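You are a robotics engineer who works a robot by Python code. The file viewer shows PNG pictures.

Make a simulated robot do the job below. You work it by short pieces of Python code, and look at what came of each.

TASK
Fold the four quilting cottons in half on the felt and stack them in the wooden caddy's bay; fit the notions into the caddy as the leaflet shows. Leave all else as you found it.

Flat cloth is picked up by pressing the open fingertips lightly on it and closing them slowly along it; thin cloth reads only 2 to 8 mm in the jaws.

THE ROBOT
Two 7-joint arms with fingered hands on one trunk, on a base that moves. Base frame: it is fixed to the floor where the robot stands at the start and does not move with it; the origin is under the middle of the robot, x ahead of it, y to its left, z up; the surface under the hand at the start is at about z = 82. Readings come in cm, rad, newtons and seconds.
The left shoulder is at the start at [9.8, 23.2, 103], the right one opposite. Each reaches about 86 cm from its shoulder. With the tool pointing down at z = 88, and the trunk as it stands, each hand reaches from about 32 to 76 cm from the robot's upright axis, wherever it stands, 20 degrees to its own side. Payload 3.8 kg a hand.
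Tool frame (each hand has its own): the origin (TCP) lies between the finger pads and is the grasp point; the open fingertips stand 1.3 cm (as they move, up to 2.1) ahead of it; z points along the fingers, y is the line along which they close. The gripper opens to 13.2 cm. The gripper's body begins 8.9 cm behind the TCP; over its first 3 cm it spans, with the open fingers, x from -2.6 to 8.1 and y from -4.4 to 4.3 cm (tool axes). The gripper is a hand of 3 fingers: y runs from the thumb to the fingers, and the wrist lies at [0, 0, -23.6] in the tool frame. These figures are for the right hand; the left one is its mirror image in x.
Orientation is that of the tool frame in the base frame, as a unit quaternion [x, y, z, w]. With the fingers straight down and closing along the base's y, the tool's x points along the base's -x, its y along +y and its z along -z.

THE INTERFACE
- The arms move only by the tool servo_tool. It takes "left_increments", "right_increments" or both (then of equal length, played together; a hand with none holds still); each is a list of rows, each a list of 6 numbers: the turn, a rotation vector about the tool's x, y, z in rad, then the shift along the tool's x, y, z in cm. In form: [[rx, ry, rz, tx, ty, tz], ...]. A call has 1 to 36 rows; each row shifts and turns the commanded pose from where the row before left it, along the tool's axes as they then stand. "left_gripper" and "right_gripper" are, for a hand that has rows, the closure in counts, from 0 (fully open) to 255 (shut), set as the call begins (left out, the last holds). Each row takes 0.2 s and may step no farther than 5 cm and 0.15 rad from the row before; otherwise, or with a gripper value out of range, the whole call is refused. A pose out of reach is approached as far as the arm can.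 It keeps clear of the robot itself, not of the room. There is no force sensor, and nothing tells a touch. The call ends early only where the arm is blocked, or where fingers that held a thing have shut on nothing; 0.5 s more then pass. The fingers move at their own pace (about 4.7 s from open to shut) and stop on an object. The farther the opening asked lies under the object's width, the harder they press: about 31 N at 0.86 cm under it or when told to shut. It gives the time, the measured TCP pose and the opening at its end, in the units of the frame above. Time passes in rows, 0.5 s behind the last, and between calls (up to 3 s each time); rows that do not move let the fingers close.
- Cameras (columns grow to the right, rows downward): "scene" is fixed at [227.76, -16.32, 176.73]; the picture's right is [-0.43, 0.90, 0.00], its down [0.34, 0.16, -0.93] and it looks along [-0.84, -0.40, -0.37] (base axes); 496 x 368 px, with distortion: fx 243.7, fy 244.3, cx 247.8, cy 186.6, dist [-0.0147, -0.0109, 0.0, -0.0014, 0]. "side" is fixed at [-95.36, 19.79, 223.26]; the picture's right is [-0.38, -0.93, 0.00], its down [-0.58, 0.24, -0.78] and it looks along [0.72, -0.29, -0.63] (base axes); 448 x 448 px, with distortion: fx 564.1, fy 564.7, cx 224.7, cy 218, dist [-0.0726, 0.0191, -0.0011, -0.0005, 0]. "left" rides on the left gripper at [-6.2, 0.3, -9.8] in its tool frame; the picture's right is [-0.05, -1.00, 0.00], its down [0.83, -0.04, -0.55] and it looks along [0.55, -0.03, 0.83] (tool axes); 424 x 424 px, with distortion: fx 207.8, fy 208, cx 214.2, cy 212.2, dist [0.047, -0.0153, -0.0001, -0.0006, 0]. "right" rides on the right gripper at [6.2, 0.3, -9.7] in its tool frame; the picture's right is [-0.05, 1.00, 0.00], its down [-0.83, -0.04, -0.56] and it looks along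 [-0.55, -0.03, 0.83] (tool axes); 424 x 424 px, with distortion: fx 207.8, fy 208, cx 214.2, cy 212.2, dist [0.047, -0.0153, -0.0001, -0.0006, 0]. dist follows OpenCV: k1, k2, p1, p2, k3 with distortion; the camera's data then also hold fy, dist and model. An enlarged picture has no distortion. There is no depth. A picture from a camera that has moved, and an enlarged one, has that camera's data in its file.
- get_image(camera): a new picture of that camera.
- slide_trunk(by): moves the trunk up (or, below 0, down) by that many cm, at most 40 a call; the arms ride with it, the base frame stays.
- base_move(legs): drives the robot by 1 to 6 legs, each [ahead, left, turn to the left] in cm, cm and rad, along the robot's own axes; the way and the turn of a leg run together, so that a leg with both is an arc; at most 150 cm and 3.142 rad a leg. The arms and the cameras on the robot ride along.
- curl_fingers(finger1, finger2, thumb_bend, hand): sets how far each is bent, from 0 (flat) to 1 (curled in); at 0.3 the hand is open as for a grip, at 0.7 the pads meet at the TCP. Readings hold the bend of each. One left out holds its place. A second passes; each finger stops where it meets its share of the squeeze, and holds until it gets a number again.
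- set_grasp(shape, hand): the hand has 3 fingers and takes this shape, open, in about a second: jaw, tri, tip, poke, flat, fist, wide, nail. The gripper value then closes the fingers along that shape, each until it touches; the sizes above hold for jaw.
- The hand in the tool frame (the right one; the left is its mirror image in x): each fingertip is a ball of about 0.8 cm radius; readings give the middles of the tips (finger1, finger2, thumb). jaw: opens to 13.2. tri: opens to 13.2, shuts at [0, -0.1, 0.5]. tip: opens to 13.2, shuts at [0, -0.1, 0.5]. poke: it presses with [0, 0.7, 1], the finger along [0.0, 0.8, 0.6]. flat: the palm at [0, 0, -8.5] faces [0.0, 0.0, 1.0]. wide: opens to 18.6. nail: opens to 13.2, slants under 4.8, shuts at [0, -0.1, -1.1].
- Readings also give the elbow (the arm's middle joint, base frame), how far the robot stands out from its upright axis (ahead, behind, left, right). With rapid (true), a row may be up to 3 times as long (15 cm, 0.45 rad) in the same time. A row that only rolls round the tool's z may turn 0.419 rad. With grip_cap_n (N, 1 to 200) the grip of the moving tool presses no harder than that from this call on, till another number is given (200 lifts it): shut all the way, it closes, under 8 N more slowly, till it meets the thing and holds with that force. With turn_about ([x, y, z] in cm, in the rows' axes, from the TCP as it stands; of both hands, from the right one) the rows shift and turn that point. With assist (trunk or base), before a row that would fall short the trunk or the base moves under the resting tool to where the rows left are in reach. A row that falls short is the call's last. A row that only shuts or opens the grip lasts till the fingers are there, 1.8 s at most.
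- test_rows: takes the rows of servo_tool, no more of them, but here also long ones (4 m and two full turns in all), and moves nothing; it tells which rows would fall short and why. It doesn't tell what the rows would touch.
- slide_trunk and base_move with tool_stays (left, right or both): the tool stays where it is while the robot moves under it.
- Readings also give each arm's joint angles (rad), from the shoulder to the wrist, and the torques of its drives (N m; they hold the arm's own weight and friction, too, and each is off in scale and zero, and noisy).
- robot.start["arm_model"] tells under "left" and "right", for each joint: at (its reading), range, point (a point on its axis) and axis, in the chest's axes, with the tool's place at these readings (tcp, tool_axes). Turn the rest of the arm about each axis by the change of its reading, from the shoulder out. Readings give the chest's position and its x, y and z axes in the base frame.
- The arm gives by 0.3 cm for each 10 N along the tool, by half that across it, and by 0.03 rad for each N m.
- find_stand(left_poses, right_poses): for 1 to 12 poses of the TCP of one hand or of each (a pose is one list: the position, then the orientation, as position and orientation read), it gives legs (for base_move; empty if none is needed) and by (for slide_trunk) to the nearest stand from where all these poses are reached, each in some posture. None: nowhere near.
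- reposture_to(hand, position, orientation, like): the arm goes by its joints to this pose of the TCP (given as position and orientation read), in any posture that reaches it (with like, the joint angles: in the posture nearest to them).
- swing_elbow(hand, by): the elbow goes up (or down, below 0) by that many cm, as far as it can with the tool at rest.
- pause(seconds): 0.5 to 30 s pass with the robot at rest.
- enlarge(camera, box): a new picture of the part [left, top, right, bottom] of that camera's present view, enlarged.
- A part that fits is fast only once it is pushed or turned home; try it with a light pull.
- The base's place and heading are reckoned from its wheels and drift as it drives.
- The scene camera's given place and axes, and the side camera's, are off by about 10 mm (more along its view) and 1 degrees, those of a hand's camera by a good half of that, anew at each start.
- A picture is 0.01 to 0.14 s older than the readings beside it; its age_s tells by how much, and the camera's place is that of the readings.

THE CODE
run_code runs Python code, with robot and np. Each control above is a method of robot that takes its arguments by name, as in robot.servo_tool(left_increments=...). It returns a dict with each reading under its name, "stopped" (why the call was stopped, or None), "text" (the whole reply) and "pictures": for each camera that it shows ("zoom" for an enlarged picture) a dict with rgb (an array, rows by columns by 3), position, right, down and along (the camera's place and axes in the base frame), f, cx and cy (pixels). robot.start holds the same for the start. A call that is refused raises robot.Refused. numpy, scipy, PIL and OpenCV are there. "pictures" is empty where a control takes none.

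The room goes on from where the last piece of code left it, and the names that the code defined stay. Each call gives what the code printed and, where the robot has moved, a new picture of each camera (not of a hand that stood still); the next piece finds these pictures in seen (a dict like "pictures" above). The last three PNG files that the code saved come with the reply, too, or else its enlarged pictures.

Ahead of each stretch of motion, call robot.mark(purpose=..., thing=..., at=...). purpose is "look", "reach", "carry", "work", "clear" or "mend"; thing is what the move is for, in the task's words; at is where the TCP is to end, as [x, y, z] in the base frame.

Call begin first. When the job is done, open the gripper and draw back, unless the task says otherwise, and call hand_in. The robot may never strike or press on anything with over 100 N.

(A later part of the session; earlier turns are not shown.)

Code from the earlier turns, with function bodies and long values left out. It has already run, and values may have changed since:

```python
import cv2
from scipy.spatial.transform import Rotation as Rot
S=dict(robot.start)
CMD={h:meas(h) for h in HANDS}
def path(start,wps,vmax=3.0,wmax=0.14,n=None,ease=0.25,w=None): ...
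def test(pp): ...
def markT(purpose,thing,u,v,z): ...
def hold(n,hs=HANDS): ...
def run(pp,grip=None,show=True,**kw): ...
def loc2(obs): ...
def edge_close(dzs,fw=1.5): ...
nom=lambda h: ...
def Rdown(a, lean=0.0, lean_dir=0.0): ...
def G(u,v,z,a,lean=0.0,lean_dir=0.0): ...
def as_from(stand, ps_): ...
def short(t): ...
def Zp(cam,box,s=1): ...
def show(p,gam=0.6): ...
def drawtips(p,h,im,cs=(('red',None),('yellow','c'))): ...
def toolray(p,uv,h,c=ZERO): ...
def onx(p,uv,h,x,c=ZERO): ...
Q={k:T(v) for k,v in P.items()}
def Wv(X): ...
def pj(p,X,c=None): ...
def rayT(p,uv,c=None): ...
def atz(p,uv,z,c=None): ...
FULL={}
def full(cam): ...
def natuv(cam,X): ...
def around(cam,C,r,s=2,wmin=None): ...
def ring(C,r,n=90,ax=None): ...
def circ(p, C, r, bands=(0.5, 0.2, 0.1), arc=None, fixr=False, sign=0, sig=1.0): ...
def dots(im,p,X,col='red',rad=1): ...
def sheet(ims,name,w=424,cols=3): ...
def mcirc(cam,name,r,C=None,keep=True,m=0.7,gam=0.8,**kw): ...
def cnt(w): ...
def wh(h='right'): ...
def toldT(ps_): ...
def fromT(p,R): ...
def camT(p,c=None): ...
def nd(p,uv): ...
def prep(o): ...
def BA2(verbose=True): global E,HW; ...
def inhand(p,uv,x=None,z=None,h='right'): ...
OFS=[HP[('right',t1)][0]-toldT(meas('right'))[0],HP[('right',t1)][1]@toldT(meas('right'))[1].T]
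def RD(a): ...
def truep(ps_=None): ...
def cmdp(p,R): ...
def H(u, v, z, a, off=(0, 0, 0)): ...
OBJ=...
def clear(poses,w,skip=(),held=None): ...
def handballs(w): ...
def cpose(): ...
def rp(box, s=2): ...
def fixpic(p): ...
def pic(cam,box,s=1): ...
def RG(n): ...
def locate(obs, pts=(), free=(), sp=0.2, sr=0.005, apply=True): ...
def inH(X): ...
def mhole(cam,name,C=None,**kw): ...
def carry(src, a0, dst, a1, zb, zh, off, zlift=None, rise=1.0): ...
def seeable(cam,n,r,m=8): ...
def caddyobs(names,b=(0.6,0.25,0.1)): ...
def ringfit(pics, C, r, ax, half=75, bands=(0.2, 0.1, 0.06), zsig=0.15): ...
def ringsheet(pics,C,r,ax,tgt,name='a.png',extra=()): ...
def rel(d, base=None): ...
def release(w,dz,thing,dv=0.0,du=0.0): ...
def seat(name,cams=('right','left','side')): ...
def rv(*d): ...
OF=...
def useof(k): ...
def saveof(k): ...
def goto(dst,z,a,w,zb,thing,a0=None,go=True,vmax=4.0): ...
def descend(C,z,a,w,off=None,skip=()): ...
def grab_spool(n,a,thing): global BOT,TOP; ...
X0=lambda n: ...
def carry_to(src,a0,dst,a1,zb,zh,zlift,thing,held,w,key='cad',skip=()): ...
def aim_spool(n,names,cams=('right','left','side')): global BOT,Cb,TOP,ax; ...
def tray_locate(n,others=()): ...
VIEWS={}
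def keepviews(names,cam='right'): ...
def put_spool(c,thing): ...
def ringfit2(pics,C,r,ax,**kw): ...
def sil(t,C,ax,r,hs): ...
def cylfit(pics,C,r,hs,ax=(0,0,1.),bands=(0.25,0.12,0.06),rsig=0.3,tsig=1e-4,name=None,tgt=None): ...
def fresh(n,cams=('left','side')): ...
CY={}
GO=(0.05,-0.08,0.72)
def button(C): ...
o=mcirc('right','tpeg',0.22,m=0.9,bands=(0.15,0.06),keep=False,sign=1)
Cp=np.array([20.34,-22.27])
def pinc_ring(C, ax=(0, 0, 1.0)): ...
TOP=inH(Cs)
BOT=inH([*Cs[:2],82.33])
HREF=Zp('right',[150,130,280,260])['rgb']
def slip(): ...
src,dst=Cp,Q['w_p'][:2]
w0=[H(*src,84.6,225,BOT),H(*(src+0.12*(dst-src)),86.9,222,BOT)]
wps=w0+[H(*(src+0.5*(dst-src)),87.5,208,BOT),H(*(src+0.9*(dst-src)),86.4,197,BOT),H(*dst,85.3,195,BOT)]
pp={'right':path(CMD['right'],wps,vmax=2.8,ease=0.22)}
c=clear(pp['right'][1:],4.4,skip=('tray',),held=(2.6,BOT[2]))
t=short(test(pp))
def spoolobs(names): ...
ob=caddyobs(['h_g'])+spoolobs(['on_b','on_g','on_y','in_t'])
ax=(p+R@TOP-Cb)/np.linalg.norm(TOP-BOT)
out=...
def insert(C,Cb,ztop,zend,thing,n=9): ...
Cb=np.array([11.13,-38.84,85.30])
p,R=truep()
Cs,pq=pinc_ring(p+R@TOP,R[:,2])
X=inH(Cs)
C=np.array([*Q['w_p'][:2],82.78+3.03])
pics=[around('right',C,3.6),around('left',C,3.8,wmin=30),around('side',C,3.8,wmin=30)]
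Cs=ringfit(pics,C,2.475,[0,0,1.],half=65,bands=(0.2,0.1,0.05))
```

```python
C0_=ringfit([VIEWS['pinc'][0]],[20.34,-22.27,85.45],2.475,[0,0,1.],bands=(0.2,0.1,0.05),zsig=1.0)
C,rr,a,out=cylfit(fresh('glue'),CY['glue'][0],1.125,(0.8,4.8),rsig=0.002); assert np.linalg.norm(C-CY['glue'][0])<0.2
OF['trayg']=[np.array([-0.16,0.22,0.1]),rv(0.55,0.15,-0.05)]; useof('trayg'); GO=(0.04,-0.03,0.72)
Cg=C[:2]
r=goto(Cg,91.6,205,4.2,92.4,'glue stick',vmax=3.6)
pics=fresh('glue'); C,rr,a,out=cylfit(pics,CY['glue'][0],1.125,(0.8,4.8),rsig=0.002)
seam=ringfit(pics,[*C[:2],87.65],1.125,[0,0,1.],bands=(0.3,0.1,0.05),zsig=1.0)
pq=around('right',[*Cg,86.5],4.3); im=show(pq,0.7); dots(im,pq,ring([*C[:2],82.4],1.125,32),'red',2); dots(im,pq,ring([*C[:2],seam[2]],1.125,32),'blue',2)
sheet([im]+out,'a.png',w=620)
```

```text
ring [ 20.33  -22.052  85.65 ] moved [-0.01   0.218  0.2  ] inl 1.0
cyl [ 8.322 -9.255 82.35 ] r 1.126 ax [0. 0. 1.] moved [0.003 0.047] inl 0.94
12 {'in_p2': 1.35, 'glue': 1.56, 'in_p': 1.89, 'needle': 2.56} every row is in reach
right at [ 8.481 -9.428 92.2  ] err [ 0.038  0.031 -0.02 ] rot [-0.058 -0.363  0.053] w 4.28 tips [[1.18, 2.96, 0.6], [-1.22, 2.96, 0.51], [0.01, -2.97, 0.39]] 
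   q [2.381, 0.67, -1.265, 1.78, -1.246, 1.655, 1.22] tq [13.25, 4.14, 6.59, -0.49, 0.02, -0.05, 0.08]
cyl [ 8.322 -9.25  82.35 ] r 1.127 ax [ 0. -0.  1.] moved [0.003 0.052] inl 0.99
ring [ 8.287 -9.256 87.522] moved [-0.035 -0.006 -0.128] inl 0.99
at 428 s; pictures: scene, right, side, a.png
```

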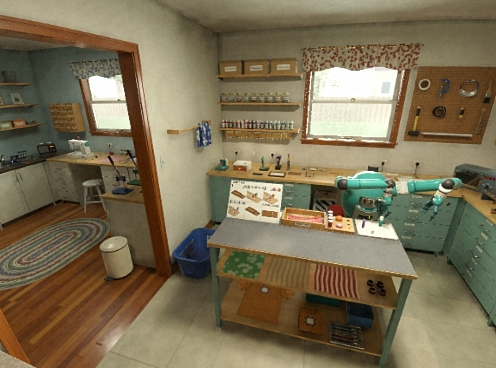

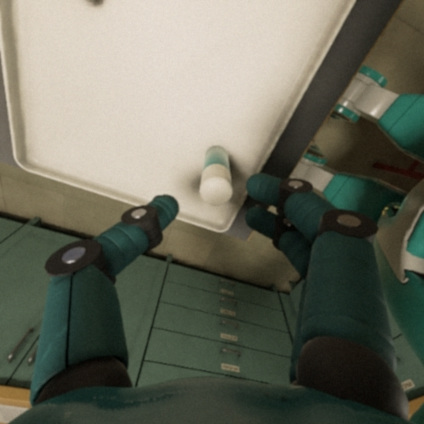

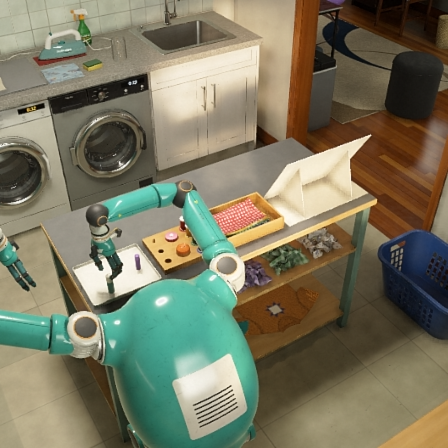

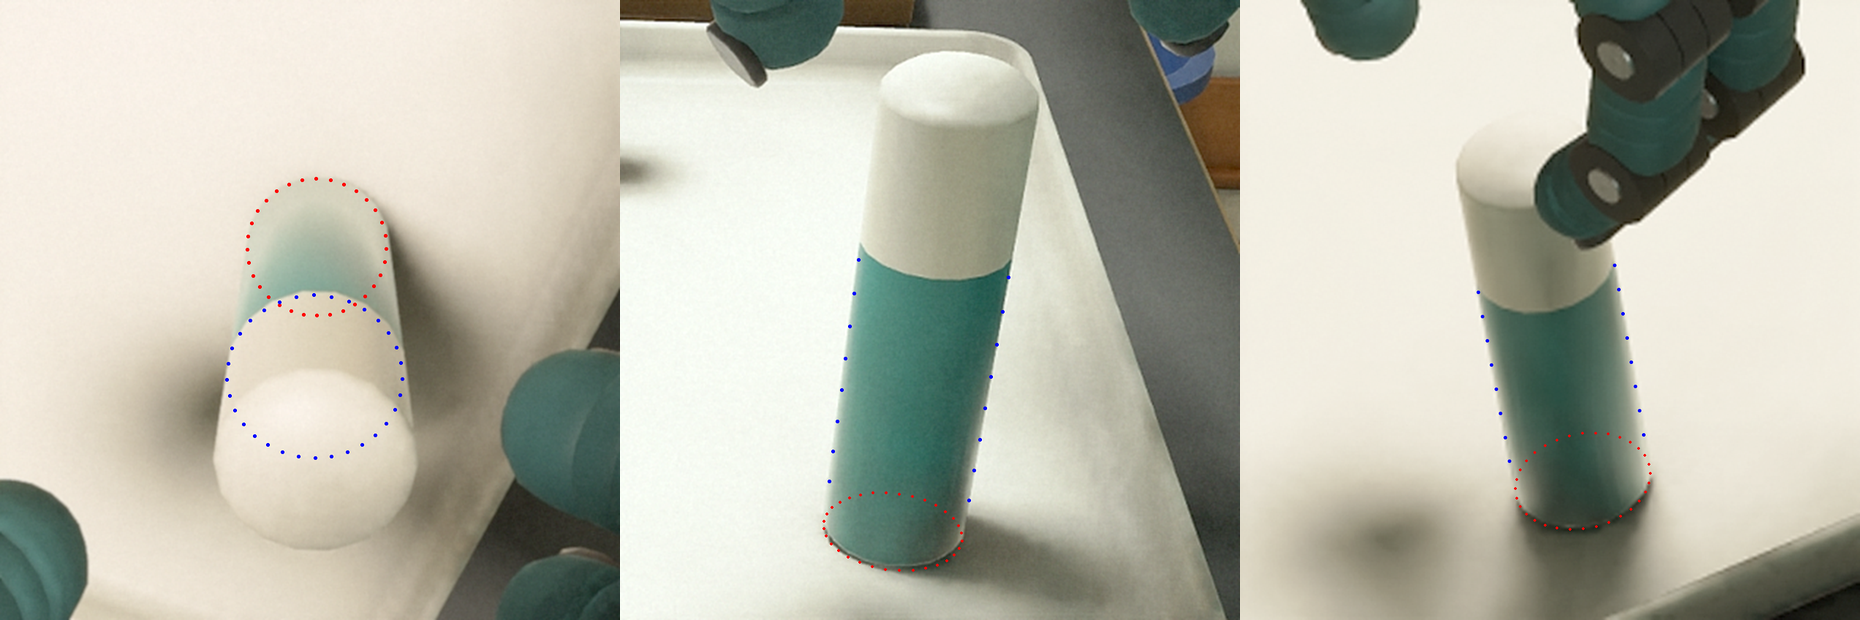

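```python
def seamfit(C,r_,ax=(0,0,1.),half=70,b=(0.15,0.08,0.05)):
    pq=around('right',np.array(C),r_+1.2); return ringfit([pq],C,r_,ax,half=half,bands=b,zsig=0.001),pq
Cg=np.array([8.31,-9.26]); Cs,pq=seamfit([*Cg,87.5],1.13); OFS[0][:2]-=(Cs[:2]-Cg); FULL.clear(); OBJ['glue'][:2]=Cg
markT('reach','glue stick',*Cg,86.7); descend(Cg,86.0,205,4.2)
Cs,pq=seamfit([*Cg,87.5],1.13); X=inH(Cs); print('in hand',X); assert np.linalg.norm(X[:2]-GO[:2])<0.2
run(hold(1,['right']),grip=255,grip_cap_n=8); print(S['right_grip_width'])
Cs,pq=seamfit([*Cg,87.5],1.13); TOP=inH(Cs); print('seam in hand',TOP)
pics=[around('right',[*Cg,85.5],3.8)]+fresh('glue')
C,rr,a,out=cylfit(pics,[*Cg,82.33],1.125,{'right':(0.3,2.5),'left':(0.4,2.4),'side':(0.4,2.4)},rsig=0.0005,tsig=0.05,bands=(0.15,0.08,0.05))
sheet(out,'a.png',w=620)
```

```text
ring [ 8.318 -9.297 87.5  ] moved [ 0.008 -0.037  0.   ] inl 0.98
{'glue': 1.02, 'tray': 2.67, 'needle': 8.45, 'thim': 11.15}
right at [ 8.434 -9.46  86.63 ] err [-0.005  0.033  0.01 ] rot [-0.058 -0.363  0.053] w 4.28 tips [[1.18, 2.96, 0.6], [-1.22, 2.96, 0.51], [0.01, -2.97, 0.39]] 
   q [2.306, 0.661, -1.34, 1.841, -1.335, 1.562, 1.248] tq [13.38, 3.63, 6.82, -0.46, -0.01, 0.0, 0.11]
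ring [ 8.315 -9.288 87.5  ] moved [ 0.005 -0.028  0.   ] inl 0.98
in hand [ 0.1   -0.012 -0.77 ]
right at [ 8.452 -9.473 86.63 ] err [0.015 0.023 0.01 ] rot [-0.058 -0.363  0.053] w 1.58 tips [[1.21, 1.36, 0.62], [-1.19, 1.45, 0.51], [-0.01, -1.72, 0.33]] 
   q [2.306, 0.661, -1.34, 1.841, -1.335, 1.562, 1.248] tq [13.45, 3.32, 6.74, -0.55, 0.09, 0.01, 0.08]
1.58
ring [ 8.37  -9.275 87.5  ] moved [ 0.06  -0.015  0.   ] inl 0.98
seam in hand [ 0.092 -0.057 -0.769]
cyl [ 8.418 -9.38  82.33 ] r 1.125 ax [-0.015 -0.037  0.999] moved [ 0.108 -0.12 ] inl 0.91
at 432 s; pictures: scene, right, side, a.png
```

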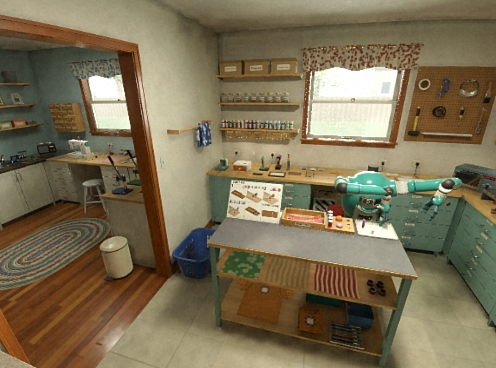

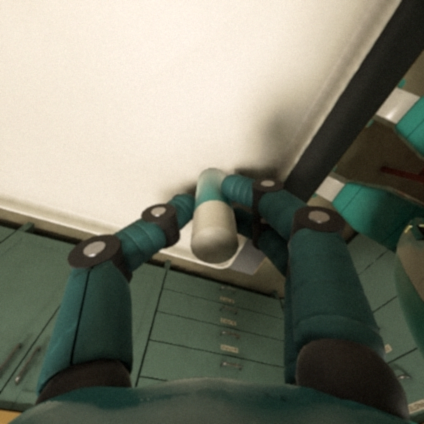

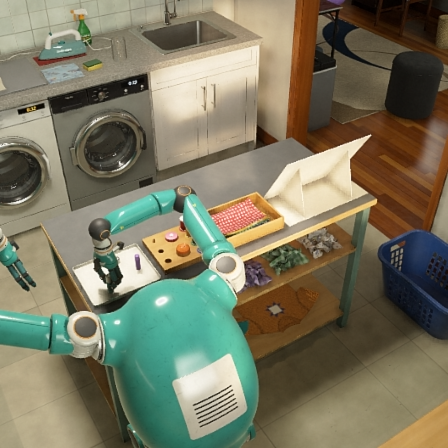

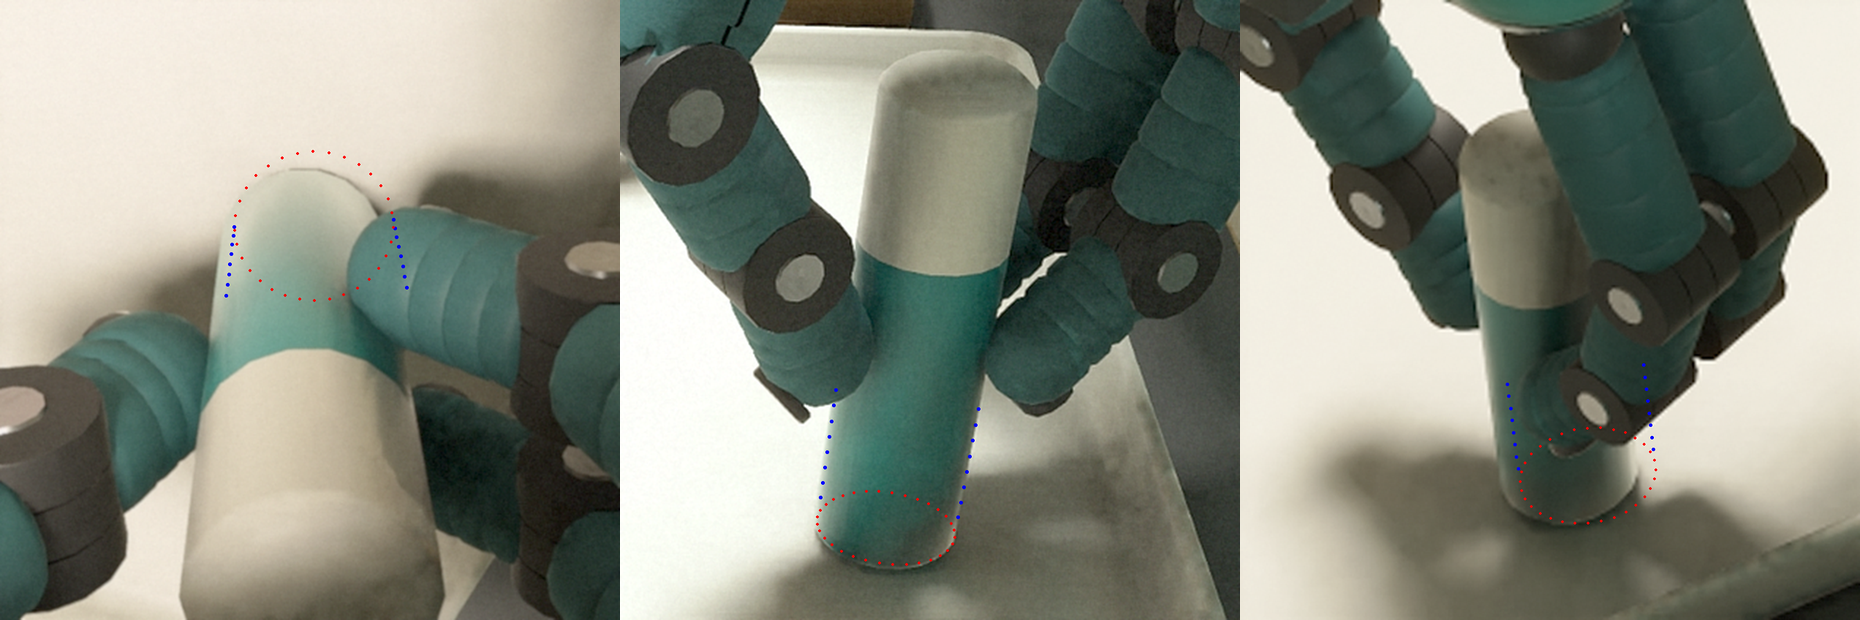

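```python
BOT=inH([8.41,-9.22,82.33]); print(BOT); del OBJ['glue']; saveof('trayg')
def carry2(src,a0,dst,a1,zs,zh,key,w,held,thing,vmax=3.0,skip=()):
    src,dst=np.array(src[:2],float),np.array(dst[:2],float); d=dst-src
    w0=[H(*src,zs[0],a0,BOT),H(*(src+0.15*d),zs[1],a0+0.1*(a1-a0),BOT)]; useof(key)
    wps=w0+[H(*(src+0.5*d),zs[2],(a0+a1)/2,BOT),H(*(src+0.9*d),zs[3],a0+0.93*(a1-a0),BOT),H(*dst,zh,a1,BOT)]
    pp={'right':path(CMD['right'],wps,vmax=vmax,ease=0.22)}; c=clear(pp['right'][1:],w,skip=('tray',)+tuple(skip),held=held); t=short(test(pp)); print(len(pp['right']),c,t)
    assert min(c.values())>0.5 and 'every row' in t
    markT('carry',thing,*dst,zh+BOT[2]); return run(pp)
OF['cadg']=[np.array([-0.07,0.14,0.07]),rv(0.1,-0.25,-0.17)]
r=carry2([8.41,-9.22],205,Q['h_g'],205,(84.3,86.4,87.2,86.3),85.3,'cadg',1.7,(1.2,BOT[2]),'glue stick')
ob=caddyobs(['h_n'])+spoolobs(['on_b','in_t'])
p,R=locate(ob,sp=0.15,sr=0.006)
Cs,pq=seamfit(p+R@TOP,1.13,R[:,2]); print('seam in hand',inH(Cs),'was',TOP)
Cb=p+R@BOT; ax=(Cs-Cb)/np.linalg.norm(Cs-Cb); print('foot',Cb,'axis',ax,'hole',Q['h_g'])
pics=[around('right',Cb+[0,0,0.5],2.6),around('left',Cb+[0,0,1.5],3.8,wmin=30),around('side',Cb+[0,0,1],3.2,wmin=30)]
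C,rr,a,out=cylfit(pics,Cb,1.125,{'right':(0.2,0.6),'left':(0.3,2.2),'side':(0.3,1.0)},ax=ax,rsig=0.0005,bands=(0.1,0.06),tgt=ring(Q['h_g'],1.28,24))
sheet(out,'a.png',w=620); print('miss',C[:2]-Q['h_g'][:2]); sheet([x['im'] for x in ob],'b.png')
```

```text
[ 0.036 -0.092  4.401]
12 {'deck': 0.8, 'needle': 1.98, 'in_p': 2.82, 'in_p2': 3.4} every row is in reach
right at [  9.814 -32.213  89.62 ] err [ 0.052  0.02  -0.011] rot [-0.11   0.031 -0.069] w 1.58 tips [[1.21, 1.36, 0.62], [-1.19, 1.45, 0.51], [-0.01, -1.72, 0.33]] 
   q [2.154, 1.374, -1.208, 2.154, -1.239, 1.653, 0.857] tq [10.11, 2.32, 5.93, -1.16, -0.05, -0.05, 0.1]
right h_n [ 15.767 -32.19   84.498] r 1.038 inl 1.0
off [-0.034  0.185  0.029] [ 0.093 -0.222 -0.146] sd [0.043 0.062 0.114] [('h_n', 0.011)] {}
ring [  9.875 -32.116  90.419] moved [ 0.004 -0.03   0.   ] inl 0.98
seam in hand [ 0.121 -0.047 -0.769] was [ 0.092 -0.057 -0.769]
foot [  9.873 -32.031  85.248] axis [ 0.    -0.017  1.   ] hole [  9.788 -32.078  84.495]
cyl [  9.9   -31.964  85.248] r 1.125 ax [ 0.    -0.017  1.   ] moved [0.027 0.067] inl 0.84
miss [0.112 0.114]
at 435 s; pictures: scene, right, side, a.png, b.png
```

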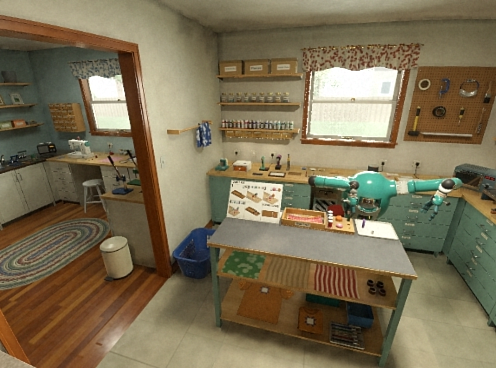

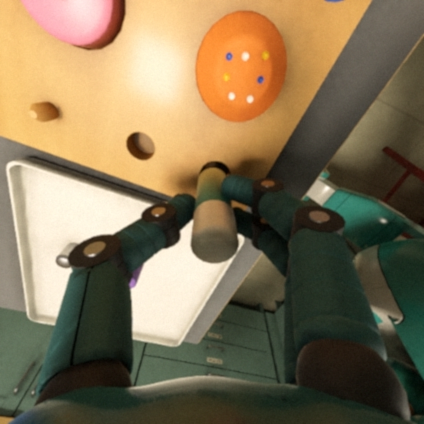

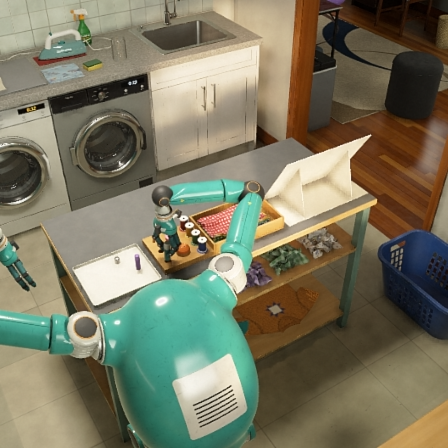

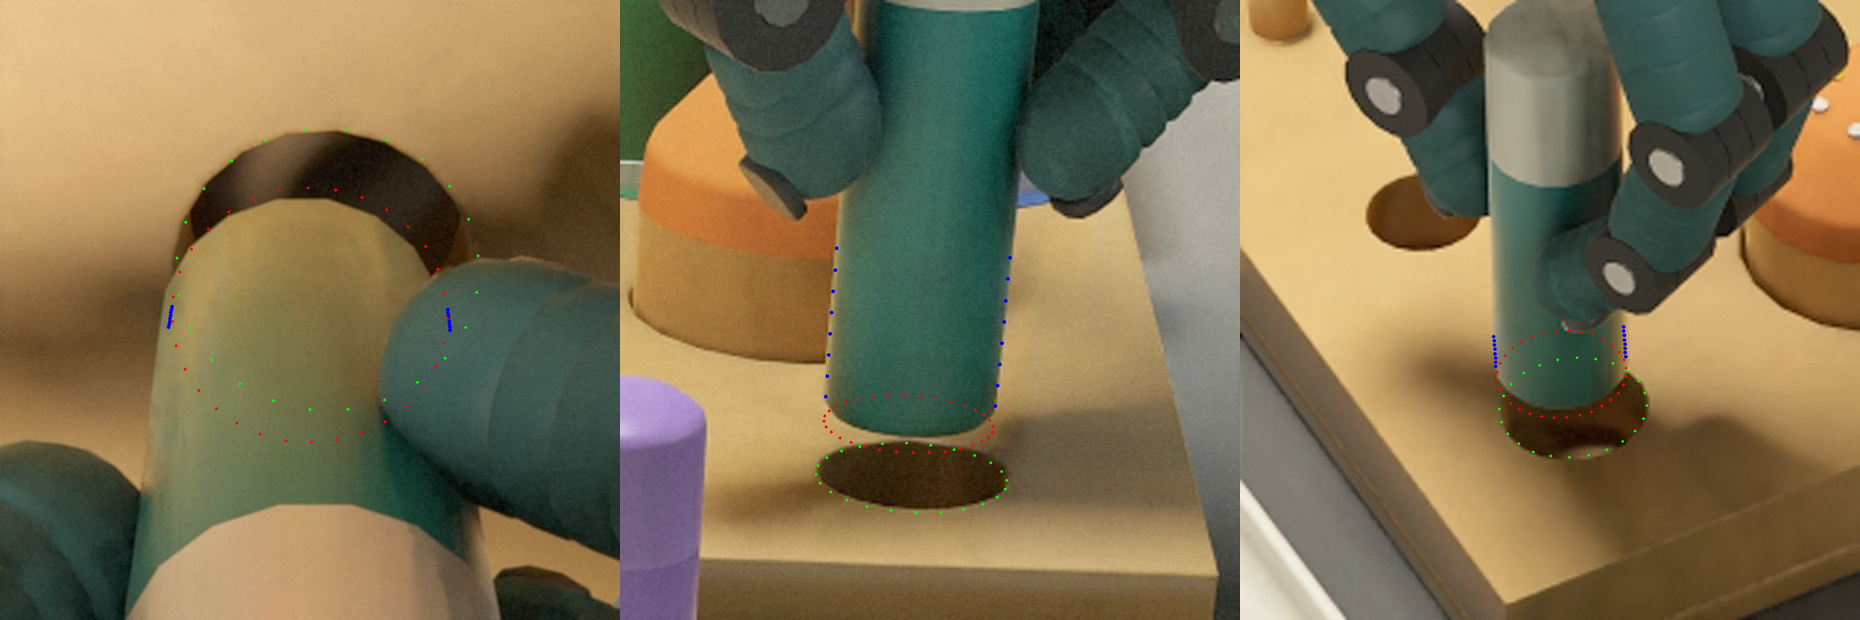

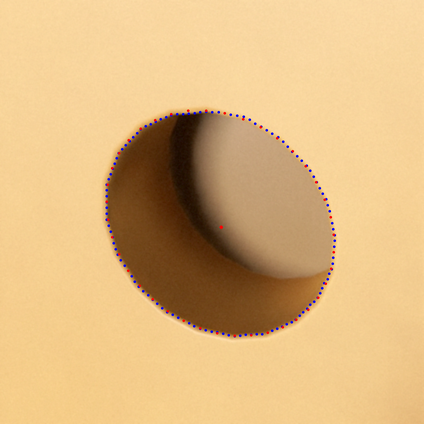

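```python
Cb=np.array([9.905,-31.98,85.27]); saveof('cadg'); BOT=inH(Cb); TOP=inH(Cs)
insert(Q['h_g'],Cb,84.5,82.70,'glue stick',n=8)
p,R=truep(); Cs,pq=seamfit(p+R@TOP,1.13,R[:,2]); X=inH(Cs); print('seam in hand',X,'was',TOP,'foot',p+R@BOT)
show(around('left',Q['h_g']+[0,0,2],5),0.7).rotate(180).save('b.png')
assert np.linalg.norm(X-TOP)<0.2
release(3.5,5.4,'glue stick'); OBJ['in_g']=[*Q['h_g'][:2],1.2,90.55]
C=np.array([*Q['h_g'][:2],87.5+0.43])
pics=[around('right',C,3.6),around('left',C,4,wmin=30),around('side',C,4,wmin=30)]
Cs=ringfit(pics,C,1.13,[0,0,1.],half=65,bands=(0.2,0.1,0.05)); ringsheet(pics,Cs,1.13,[0,0,1.],Cs)
```

```text
right at [  9.693 -32.324  87.   ] err [ 0.043  0.003 -0.05 ] rot [-0.212  0.084 -0.069] w 1.58 tips [[1.21, 1.36, 0.62], [-1.19, 1.45, 0.51], [-0.01, -1.72, 0.33]] 
   q [2.1, 1.375, -1.225, 2.187, -1.295, 1.607, 0.866] tq [9.83, 2.39, 6.09, -0.47, 0.0, 0.01, 0.16]
ring [  9.753 -32.213  87.799] moved [-0.002  0.013  0.   ] inl 0.98
seam in hand [ 0.109 -0.051 -0.769] was [ 0.121 -0.047 -0.769] foot [  9.779 -32.098  82.65 ]
right at [  9.697 -32.304  92.48 ] err [0.043 0.023 0.03 ] rot [-0.11   0.031 -0.069] w 3.49 tips [[1.16, 2.6, 0.6], [-1.23, 2.63, 0.53], [-0.01, -2.67, 0.41]] 
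   q [2.213, 1.377, -1.192, 2.122, -1.18, 1.702, 0.848] tq [10.74, 1.58, 6.32, -1.95, 0.1, 0.09, 0.13]
ring [  9.807 -32.126  87.94 ] moved [ 0.019 -0.048  0.01 ] inl 0.99
at 439 s; pictures: scene, right, side, b.png, a.png
```

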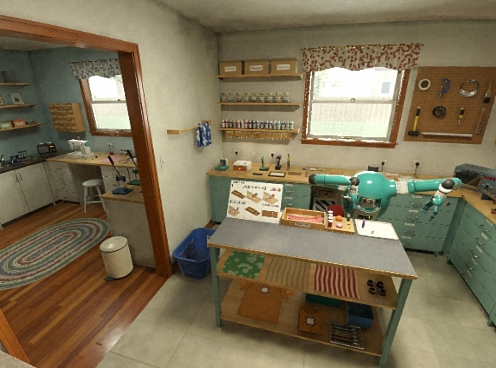

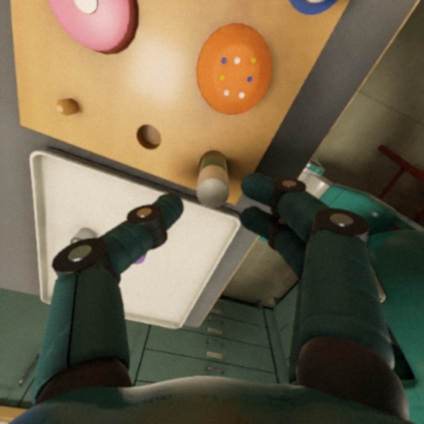

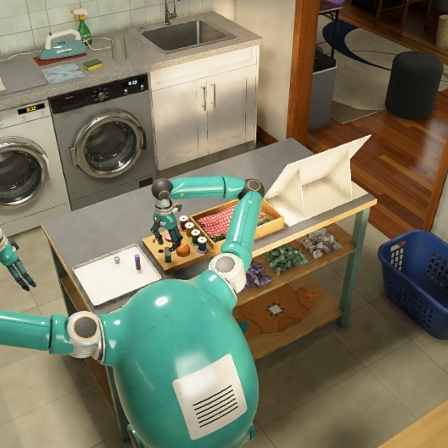

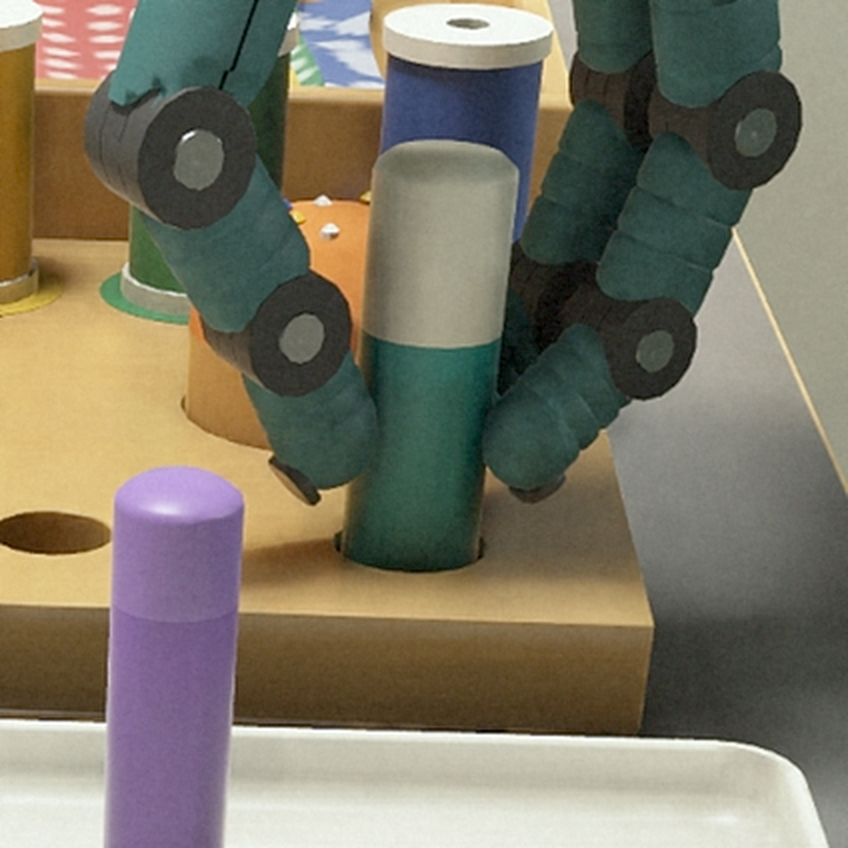

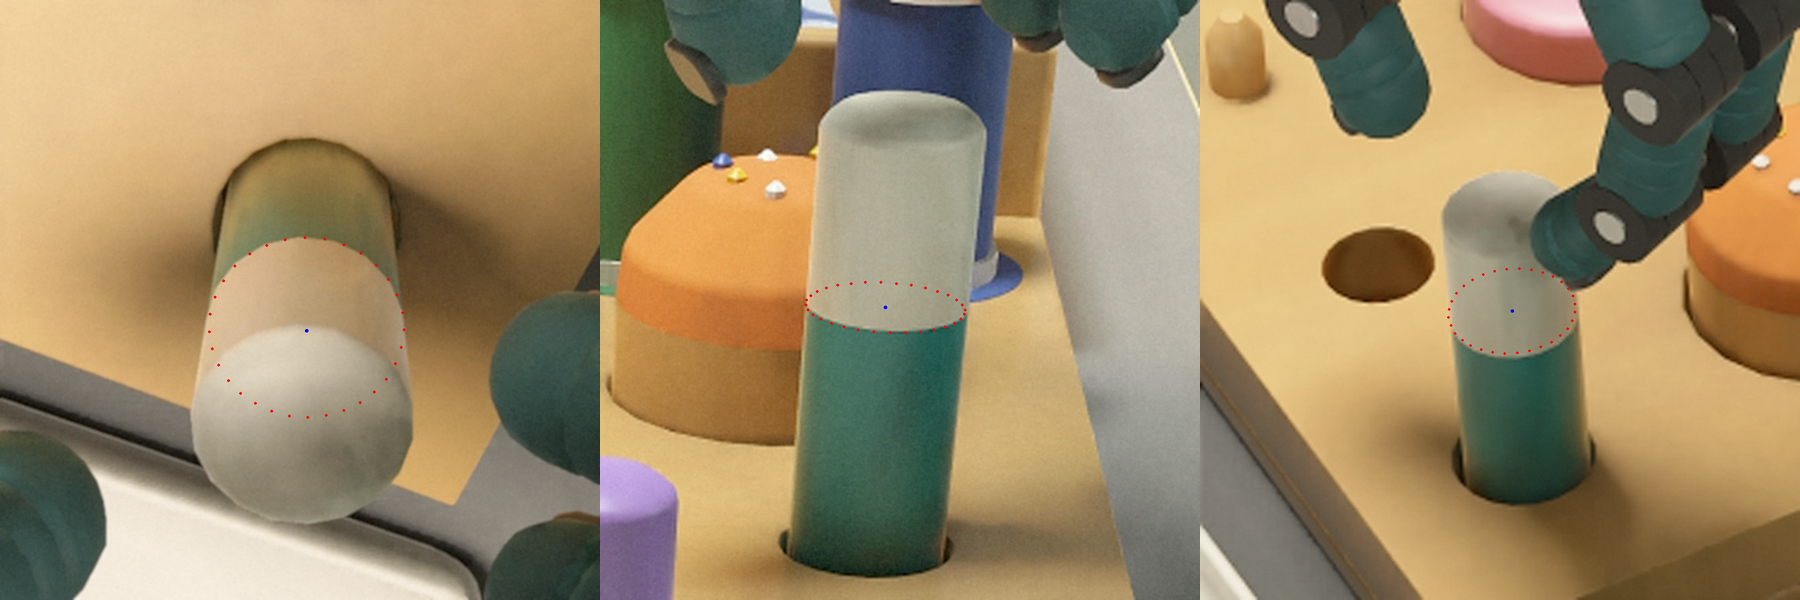

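```python
C,rr,a,out=cylfit(fresh('needle',('left',)),CY['needle'][0],0.893,(0.8,5.5),rsig=0.0005); assert abs(C[0]-CY['needle'][0][0])<0.2
OF['trayn']=[np.array([0.03,0.05,0.02]),rv(0.28,-0.36,-0.09)]; useof('trayn'); GO=(0.05,0.03,0.72)
Cn=CY['needle'][0][:2]
wps=[H(10.3,-30.6,92.5,210,GO),H(13.2,-23.6,92.0,249,GO),H(*Cn,90.5,255,GO)]
pp={'right':path(CMD['right'],wps,vmax=3.0,ease=0.22)}; c=clear(pp['right'],3.6); t=short(test(pp)); print(len(pp['right']),c,t); assert min(c.values())>0.6 and 'every row' in t
markT('reach','needle case',*Cn,86.5); r=run(pp,grip=cnt(3.8))
ob=caddyobs(['h_n'])
if seeable('right','tpeg',0.5):
    o=mcirc('right','tpeg',0.22,m=0.9,bands=(0.15,0.06),keep=False,sign=1)
    if o['inl']>0.8: ob.append(o)
if ob: locate(ob,sp=0.1)
pics=[around('right',[*Cn,85.5],3.8)]+fresh('needle')
C,rr,a,out=cylfit(pics,[*Cn,82.33],0.893,{'right':(0.5,5.0),'left':(0.4,4.0),'side':(0.4,4.0)},rsig=0.0005,bands=(0.15,0.08,0.05))
sheet(out,'a.png',w=620)
```

```text
cyl [ 13.831 -22.124  82.35 ] r 0.893 ax [0. 0. 1.] moved [-0.002 -0.138] inl 0.91
9 {'in_g': 0.95, 'needle': 1.55, 'in_p2': 5.17, 'in_p': 5.28} every row is in reach
right at [ 13.747 -21.918  91.16 ] err [-0.029  0.072 -0.04 ] rot [-0.209  0.292  0.349] w 3.75 tips [[1.17, 2.68, 0.52], [-1.23, 2.63, 0.53], [0.06, -2.79, 0.45]] 
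   q [2.203, 1.0, -1.18, 1.873, -1.292, 1.735, 0.087] tq [13.27, 3.71, 6.62, -0.5, -0.07, 0.0, 0.15]
right h_n [ 15.816 -32.119  84.498] r 1.03 inl 1.0
off [0.016 0.023 0.03 ] [ 0.246 -0.347 -0.119] sd [0.055 0.055 0.086] [('h_n', 0.007)] {}
cyl [ 13.821 -22.006  82.33 ] r 0.878 ax [-0.  0.  1.] moved [-0.013 -0.02 ] inl 0.95
at 441 s; pictures: scene, right, side, a.png
```

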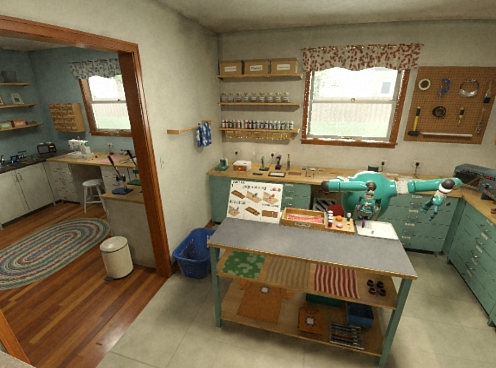

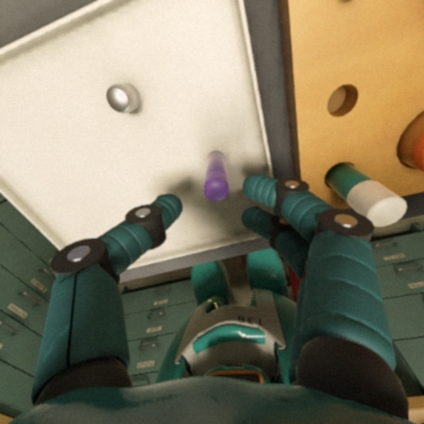

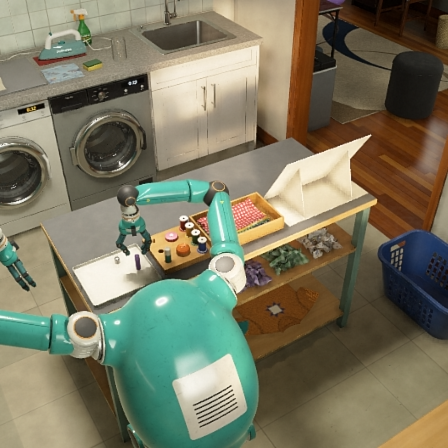

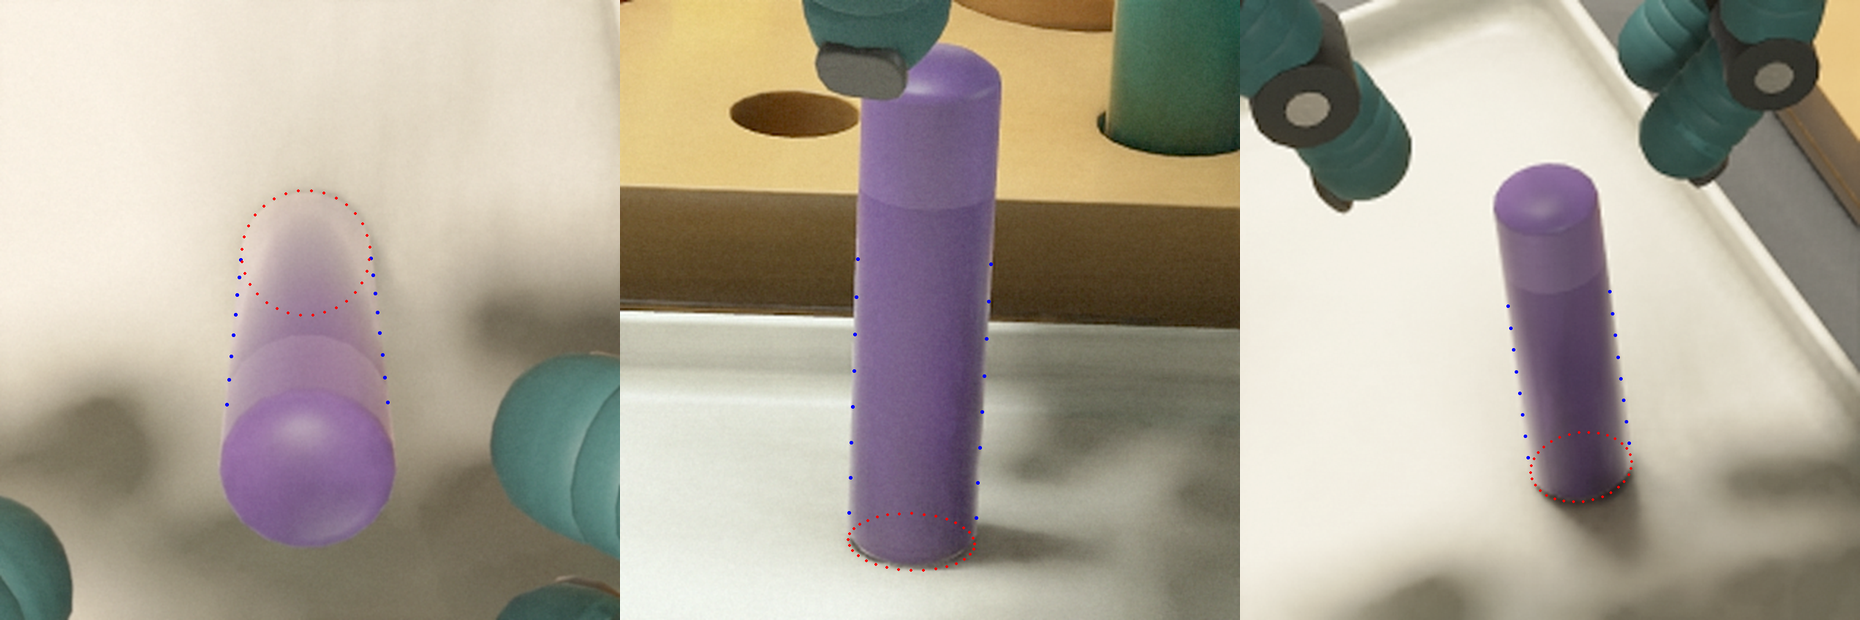

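```python
Cn=np.array([13.82,-22.0]); OBJ['needle'][:2]=Cn; GO=(0.07,0.0,0.72)
sm=ringfit(pics,[*Cn,87.17],0.89,[0,0,1.],half=65,bands=(0.2,0.1,0.05),zsig=0.5); ZS=sm[2]
keepviews(['thim'])
markT('reach','needle case',*Cn,86.5); descend(Cn,85.75,255,3.75)
Cs,pq=seamfit([*Cn,ZS],0.89,b=(0.12,0.06)); X=inH(Cs); print('in hand',X); assert np.linalg.norm(X[:2]-GO[:2])<0.2
run(hold(1,['right']),grip=255,grip_cap_n=8); print(S['right_grip_width'])
Cs,pq=seamfit([*Cn,ZS],0.89,b=(0.15,0.08,0.05)); TOP=inH(Cs); print('seam in hand',TOP)
pics=[around('right',[*Cn,85.5],3.3)]+fresh('needle'); ims=[]
for q in pics:
    im=show(q,0.7); dots(im,q,ring([*Cn,82.4],0.89,24),'red',1.5); dots(im,q,ring([*Cn,ZS],0.89,24),'blue',1.5); dots(im,q,ring([*Cn,88.65],0.89,24),'lime',1.5); ims.append(im.rotate(180) if q['cam']=='left' else im)
sheet(ims,'a.png',w=620)
```

```text
ring [ 13.824 -22.005  87.311] moved [ 0.004 -0.005  0.141] inl 0.94
{'needle': 1.01, 'tray': 2.42, 'deck': 3.35, 'in_g': 3.97}
right at [ 13.791 -21.957  86.46 ] err [0.045 0.057 0.02 ] rot [-0.25   0.184  0.092] w 3.75 tips [[1.17, 2.68, 0.52], [-1.23, 2.63, 0.53], [0.06, -2.79, 0.45]] 
   q [2.119, 0.997, -1.213, 1.922, -1.379, 1.665, 0.105] tq [13.33, 3.42, 6.68, -0.07, 0.05, -0.02, 0.07]
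ring [ 13.822 -22.016  87.311] moved [ 0.002 -0.016  0.   ] inl 0.92
in hand [ 0.034  0.079 -0.821]
right at [ 13.779 -21.965  86.48 ] err [0.035 0.047 0.04 ] rot [-0.25   0.184  0.092] w 1.04 tips [[1.13, 1.4, 0.53], [-1.16, 1.36, 0.46], [0.0, -1.16, 0.34]] 
   q [2.119, 0.997, -1.213, 1.922, -1.379, 1.665, 0.105] tq [13.4, 2.96, 6.6, -0.21, 0.03, -0.02, 0.11]
1.04
ring [ 13.775 -22.003  87.311] moved [-0.045 -0.003 -0.   ] inl 0.8
seam in hand [-0.006  0.068 -0.801]
at 445 s; pictures: scene, right, side, a.png
```

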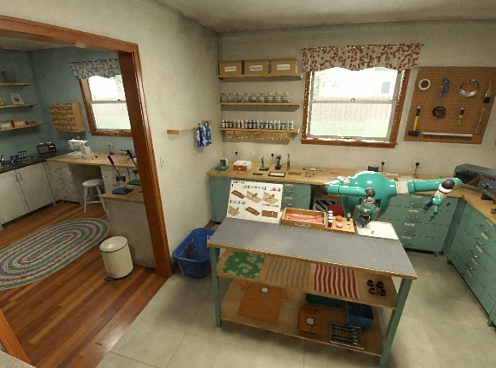

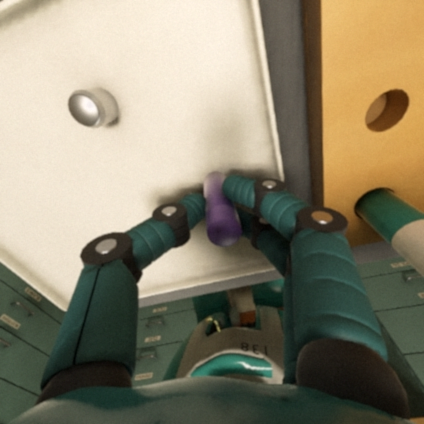

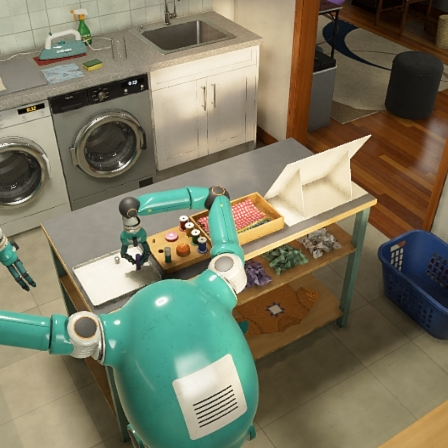

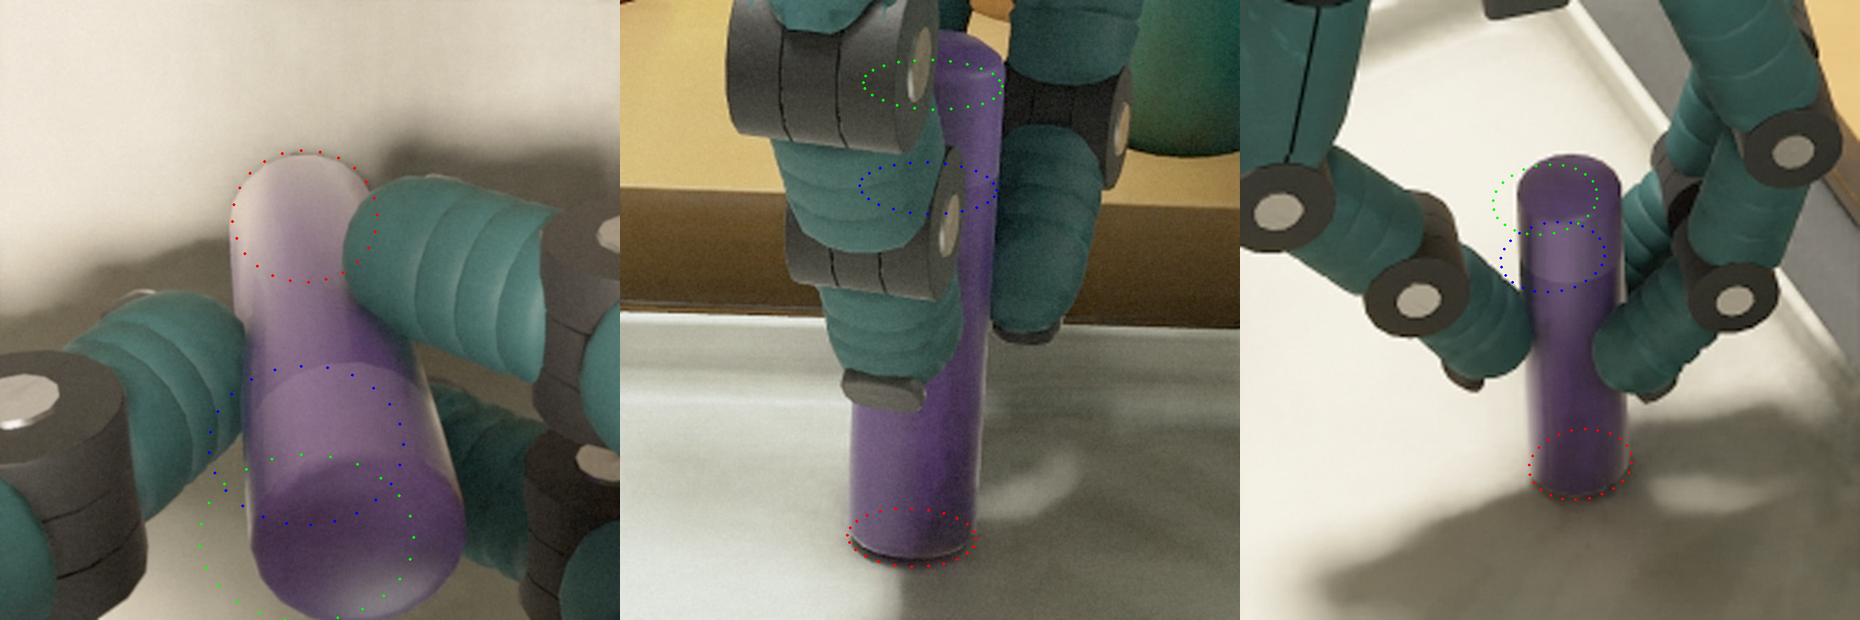

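```python
p,R=truep()
Cs,pq=seamfit(np.array([*Cn,ZS])+0.33*R[:,1],0.89,b=(0.1,0.05)); TOP=inH(Cs); BOT=inH([*Cn,82.36]); axh=(BOT-TOP)/np.linalg.norm(BOT-TOP); print(TOP,BOT,axh)
ringsheet([pq],Cs,0.89,[0,0,1.],Cs,'c.png')
assert 0.04<-axh[1]<0.09 and abs(axh[0])<0.03
del OBJ['needle']; saveof('trayn')
def Hax(u,v,z,a,off,axh,k=1.0):
    # as H, with the held thing's own axis axh (hand frame, pointing down) made upright
    c=np.cross(axh,[0,0,1.]); R=RD(a)@Rot.from_rotvec(k*c).as_matrix(); return cmdp(np.array([u,v,z])-R@np.array(off,float),R)
src,dst=Cn,Q['h_n'][:2]; d=dst-src
w0=[Hax(*src,84.4,255,BOT,axh,0.2),Hax(*(src+0.2*d),86.0,255,BOT,axh,0.5)]
OF['cadn']=[np.array([0.04,-0.03,0.05]),rv(0.05,-0.48,-0.16)]; useof('cadn')
wps=w0+[Hax(*(src+0.8*d),86.2,255,BOT,axh,1.0),Hax(*dst,85.3,255,BOT,axh,1.0)]
pp={'right':path(CMD['right'],wps,vmax=2.4,ease=0.22)}; c=clear(pp['right'][1:],1.2,skip=('tray',),held=(1.0,BOT[2])); t=short(test(pp)); print(len(pp['right']),c,t)
assert min(c.values())>0.5 and 'every row' in t
markT('carry','needle case',*dst,86.9); r=run(pp)
ob=spoolobs(['in_t'])
o=mcirc('right','tpeg',0.22,m=0.9,bands=(0.15,0.06),keep=False,sign=1)
if o['inl']>0.8: ob.append(o)
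p,R=locate(ob,sp=0.12,sr=0.005)
Cs,pq=seamfit(p+R@TOP,0.89,R@axh,b=(0.1,0.05)); print('seam in hand',inH(Cs),'was',TOP)
Cb=p+R@BOT; ax=(Cs-Cb)/np.linalg.norm(Cs-Cb); print('foot',Cb,'axis',ax,'hole',Q['h_n'])
pics=[around('right',Cb+[0,0,1.5],2.8),around('left',Cb+[0,0,1.0],2.8,wmin=30),around('side',Cb+[0,0,1.5],3.2,wmin=30)]
C,rr,a,out=cylfit(pics[1:],Cb,0.89,{'left':(0.3,1.4),'side':(0.3,2.0)},ax=ax,rsig=0.0003,bands=(0.12,0.06),tgt=ring(Q['h_n'],1.03,24))
im=show(pics[0],0.7); dots(im,pics[0],ring(C+[0,0,0.15],0.89,24),'red',1.5); dots(im,pics[0],ring(Q['h_n'],1.03,24),'lime',1.5); dots(im,pics[0],ring(Cs,0.89,24),'blue',1.5)
sheet([im]+out,'a.png',w=620); print('miss',C[:2]-Q['h_n'][:2])
```

```text
ring [ 13.746 -22.359  87.313] moved [ 0.011 -0.04   0.   ] inl 0.96
[ 0.058  0.419 -0.801] [0.051 0.031 4.15 ] [-0.001 -0.078  0.997]
8 {'deck': 0.74, 'in_g': 1.7, 'in_p': 3.97, 'in_t': 4.38} every row is in reach
right at [ 15.826 -31.747  89.44 ] err [0.033 0.03  0.055] rot [ 0.152 -0.221  0.151] w 1.04 tips [[1.13, 1.4, 0.53], [-1.16, 1.36, 0.46], [0.0, -1.16, 0.34]] 
   q [2.119, 1.211, -1.192, 1.897, -1.335, 1.777, -0.122] tq [12.32, 3.24, 6.28, -1.09, 0.02, 0.12, 0.12]
right in_t [ 20.458 -39.011  85.96 ] r 0.692 inl 1.0
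right tpeg [ 21.766 -32.269  86.093] r 0.221 inl 1.0
off [ 0.058 -0.008  0.016] [ 0.07  -0.468 -0.219] sd [0.022 0.026 0.055] [('in_t', 0.006), ('tpeg', 0.002)] {}
ring [ 15.854 -32.081  90.287] moved [0.01  0.033 0.   ] inl 0.96
seam in hand [ 0.059  0.384 -0.804] was [ 0.058  0.419 -0.801]
foot [ 15.865 -32.103  85.32 ] axis [-0.002  0.004  1.   ] hole [ 15.791 -32.159  84.498]
cyl [ 15.868 -32.151  85.32 ] r 0.89 ax [-0.002  0.004  1.   ] moved [ 0.003 -0.047] inl 0.87
miss [0.076 0.008]
at 447 s; pictures: scene, right, side, c.png, a.png
```

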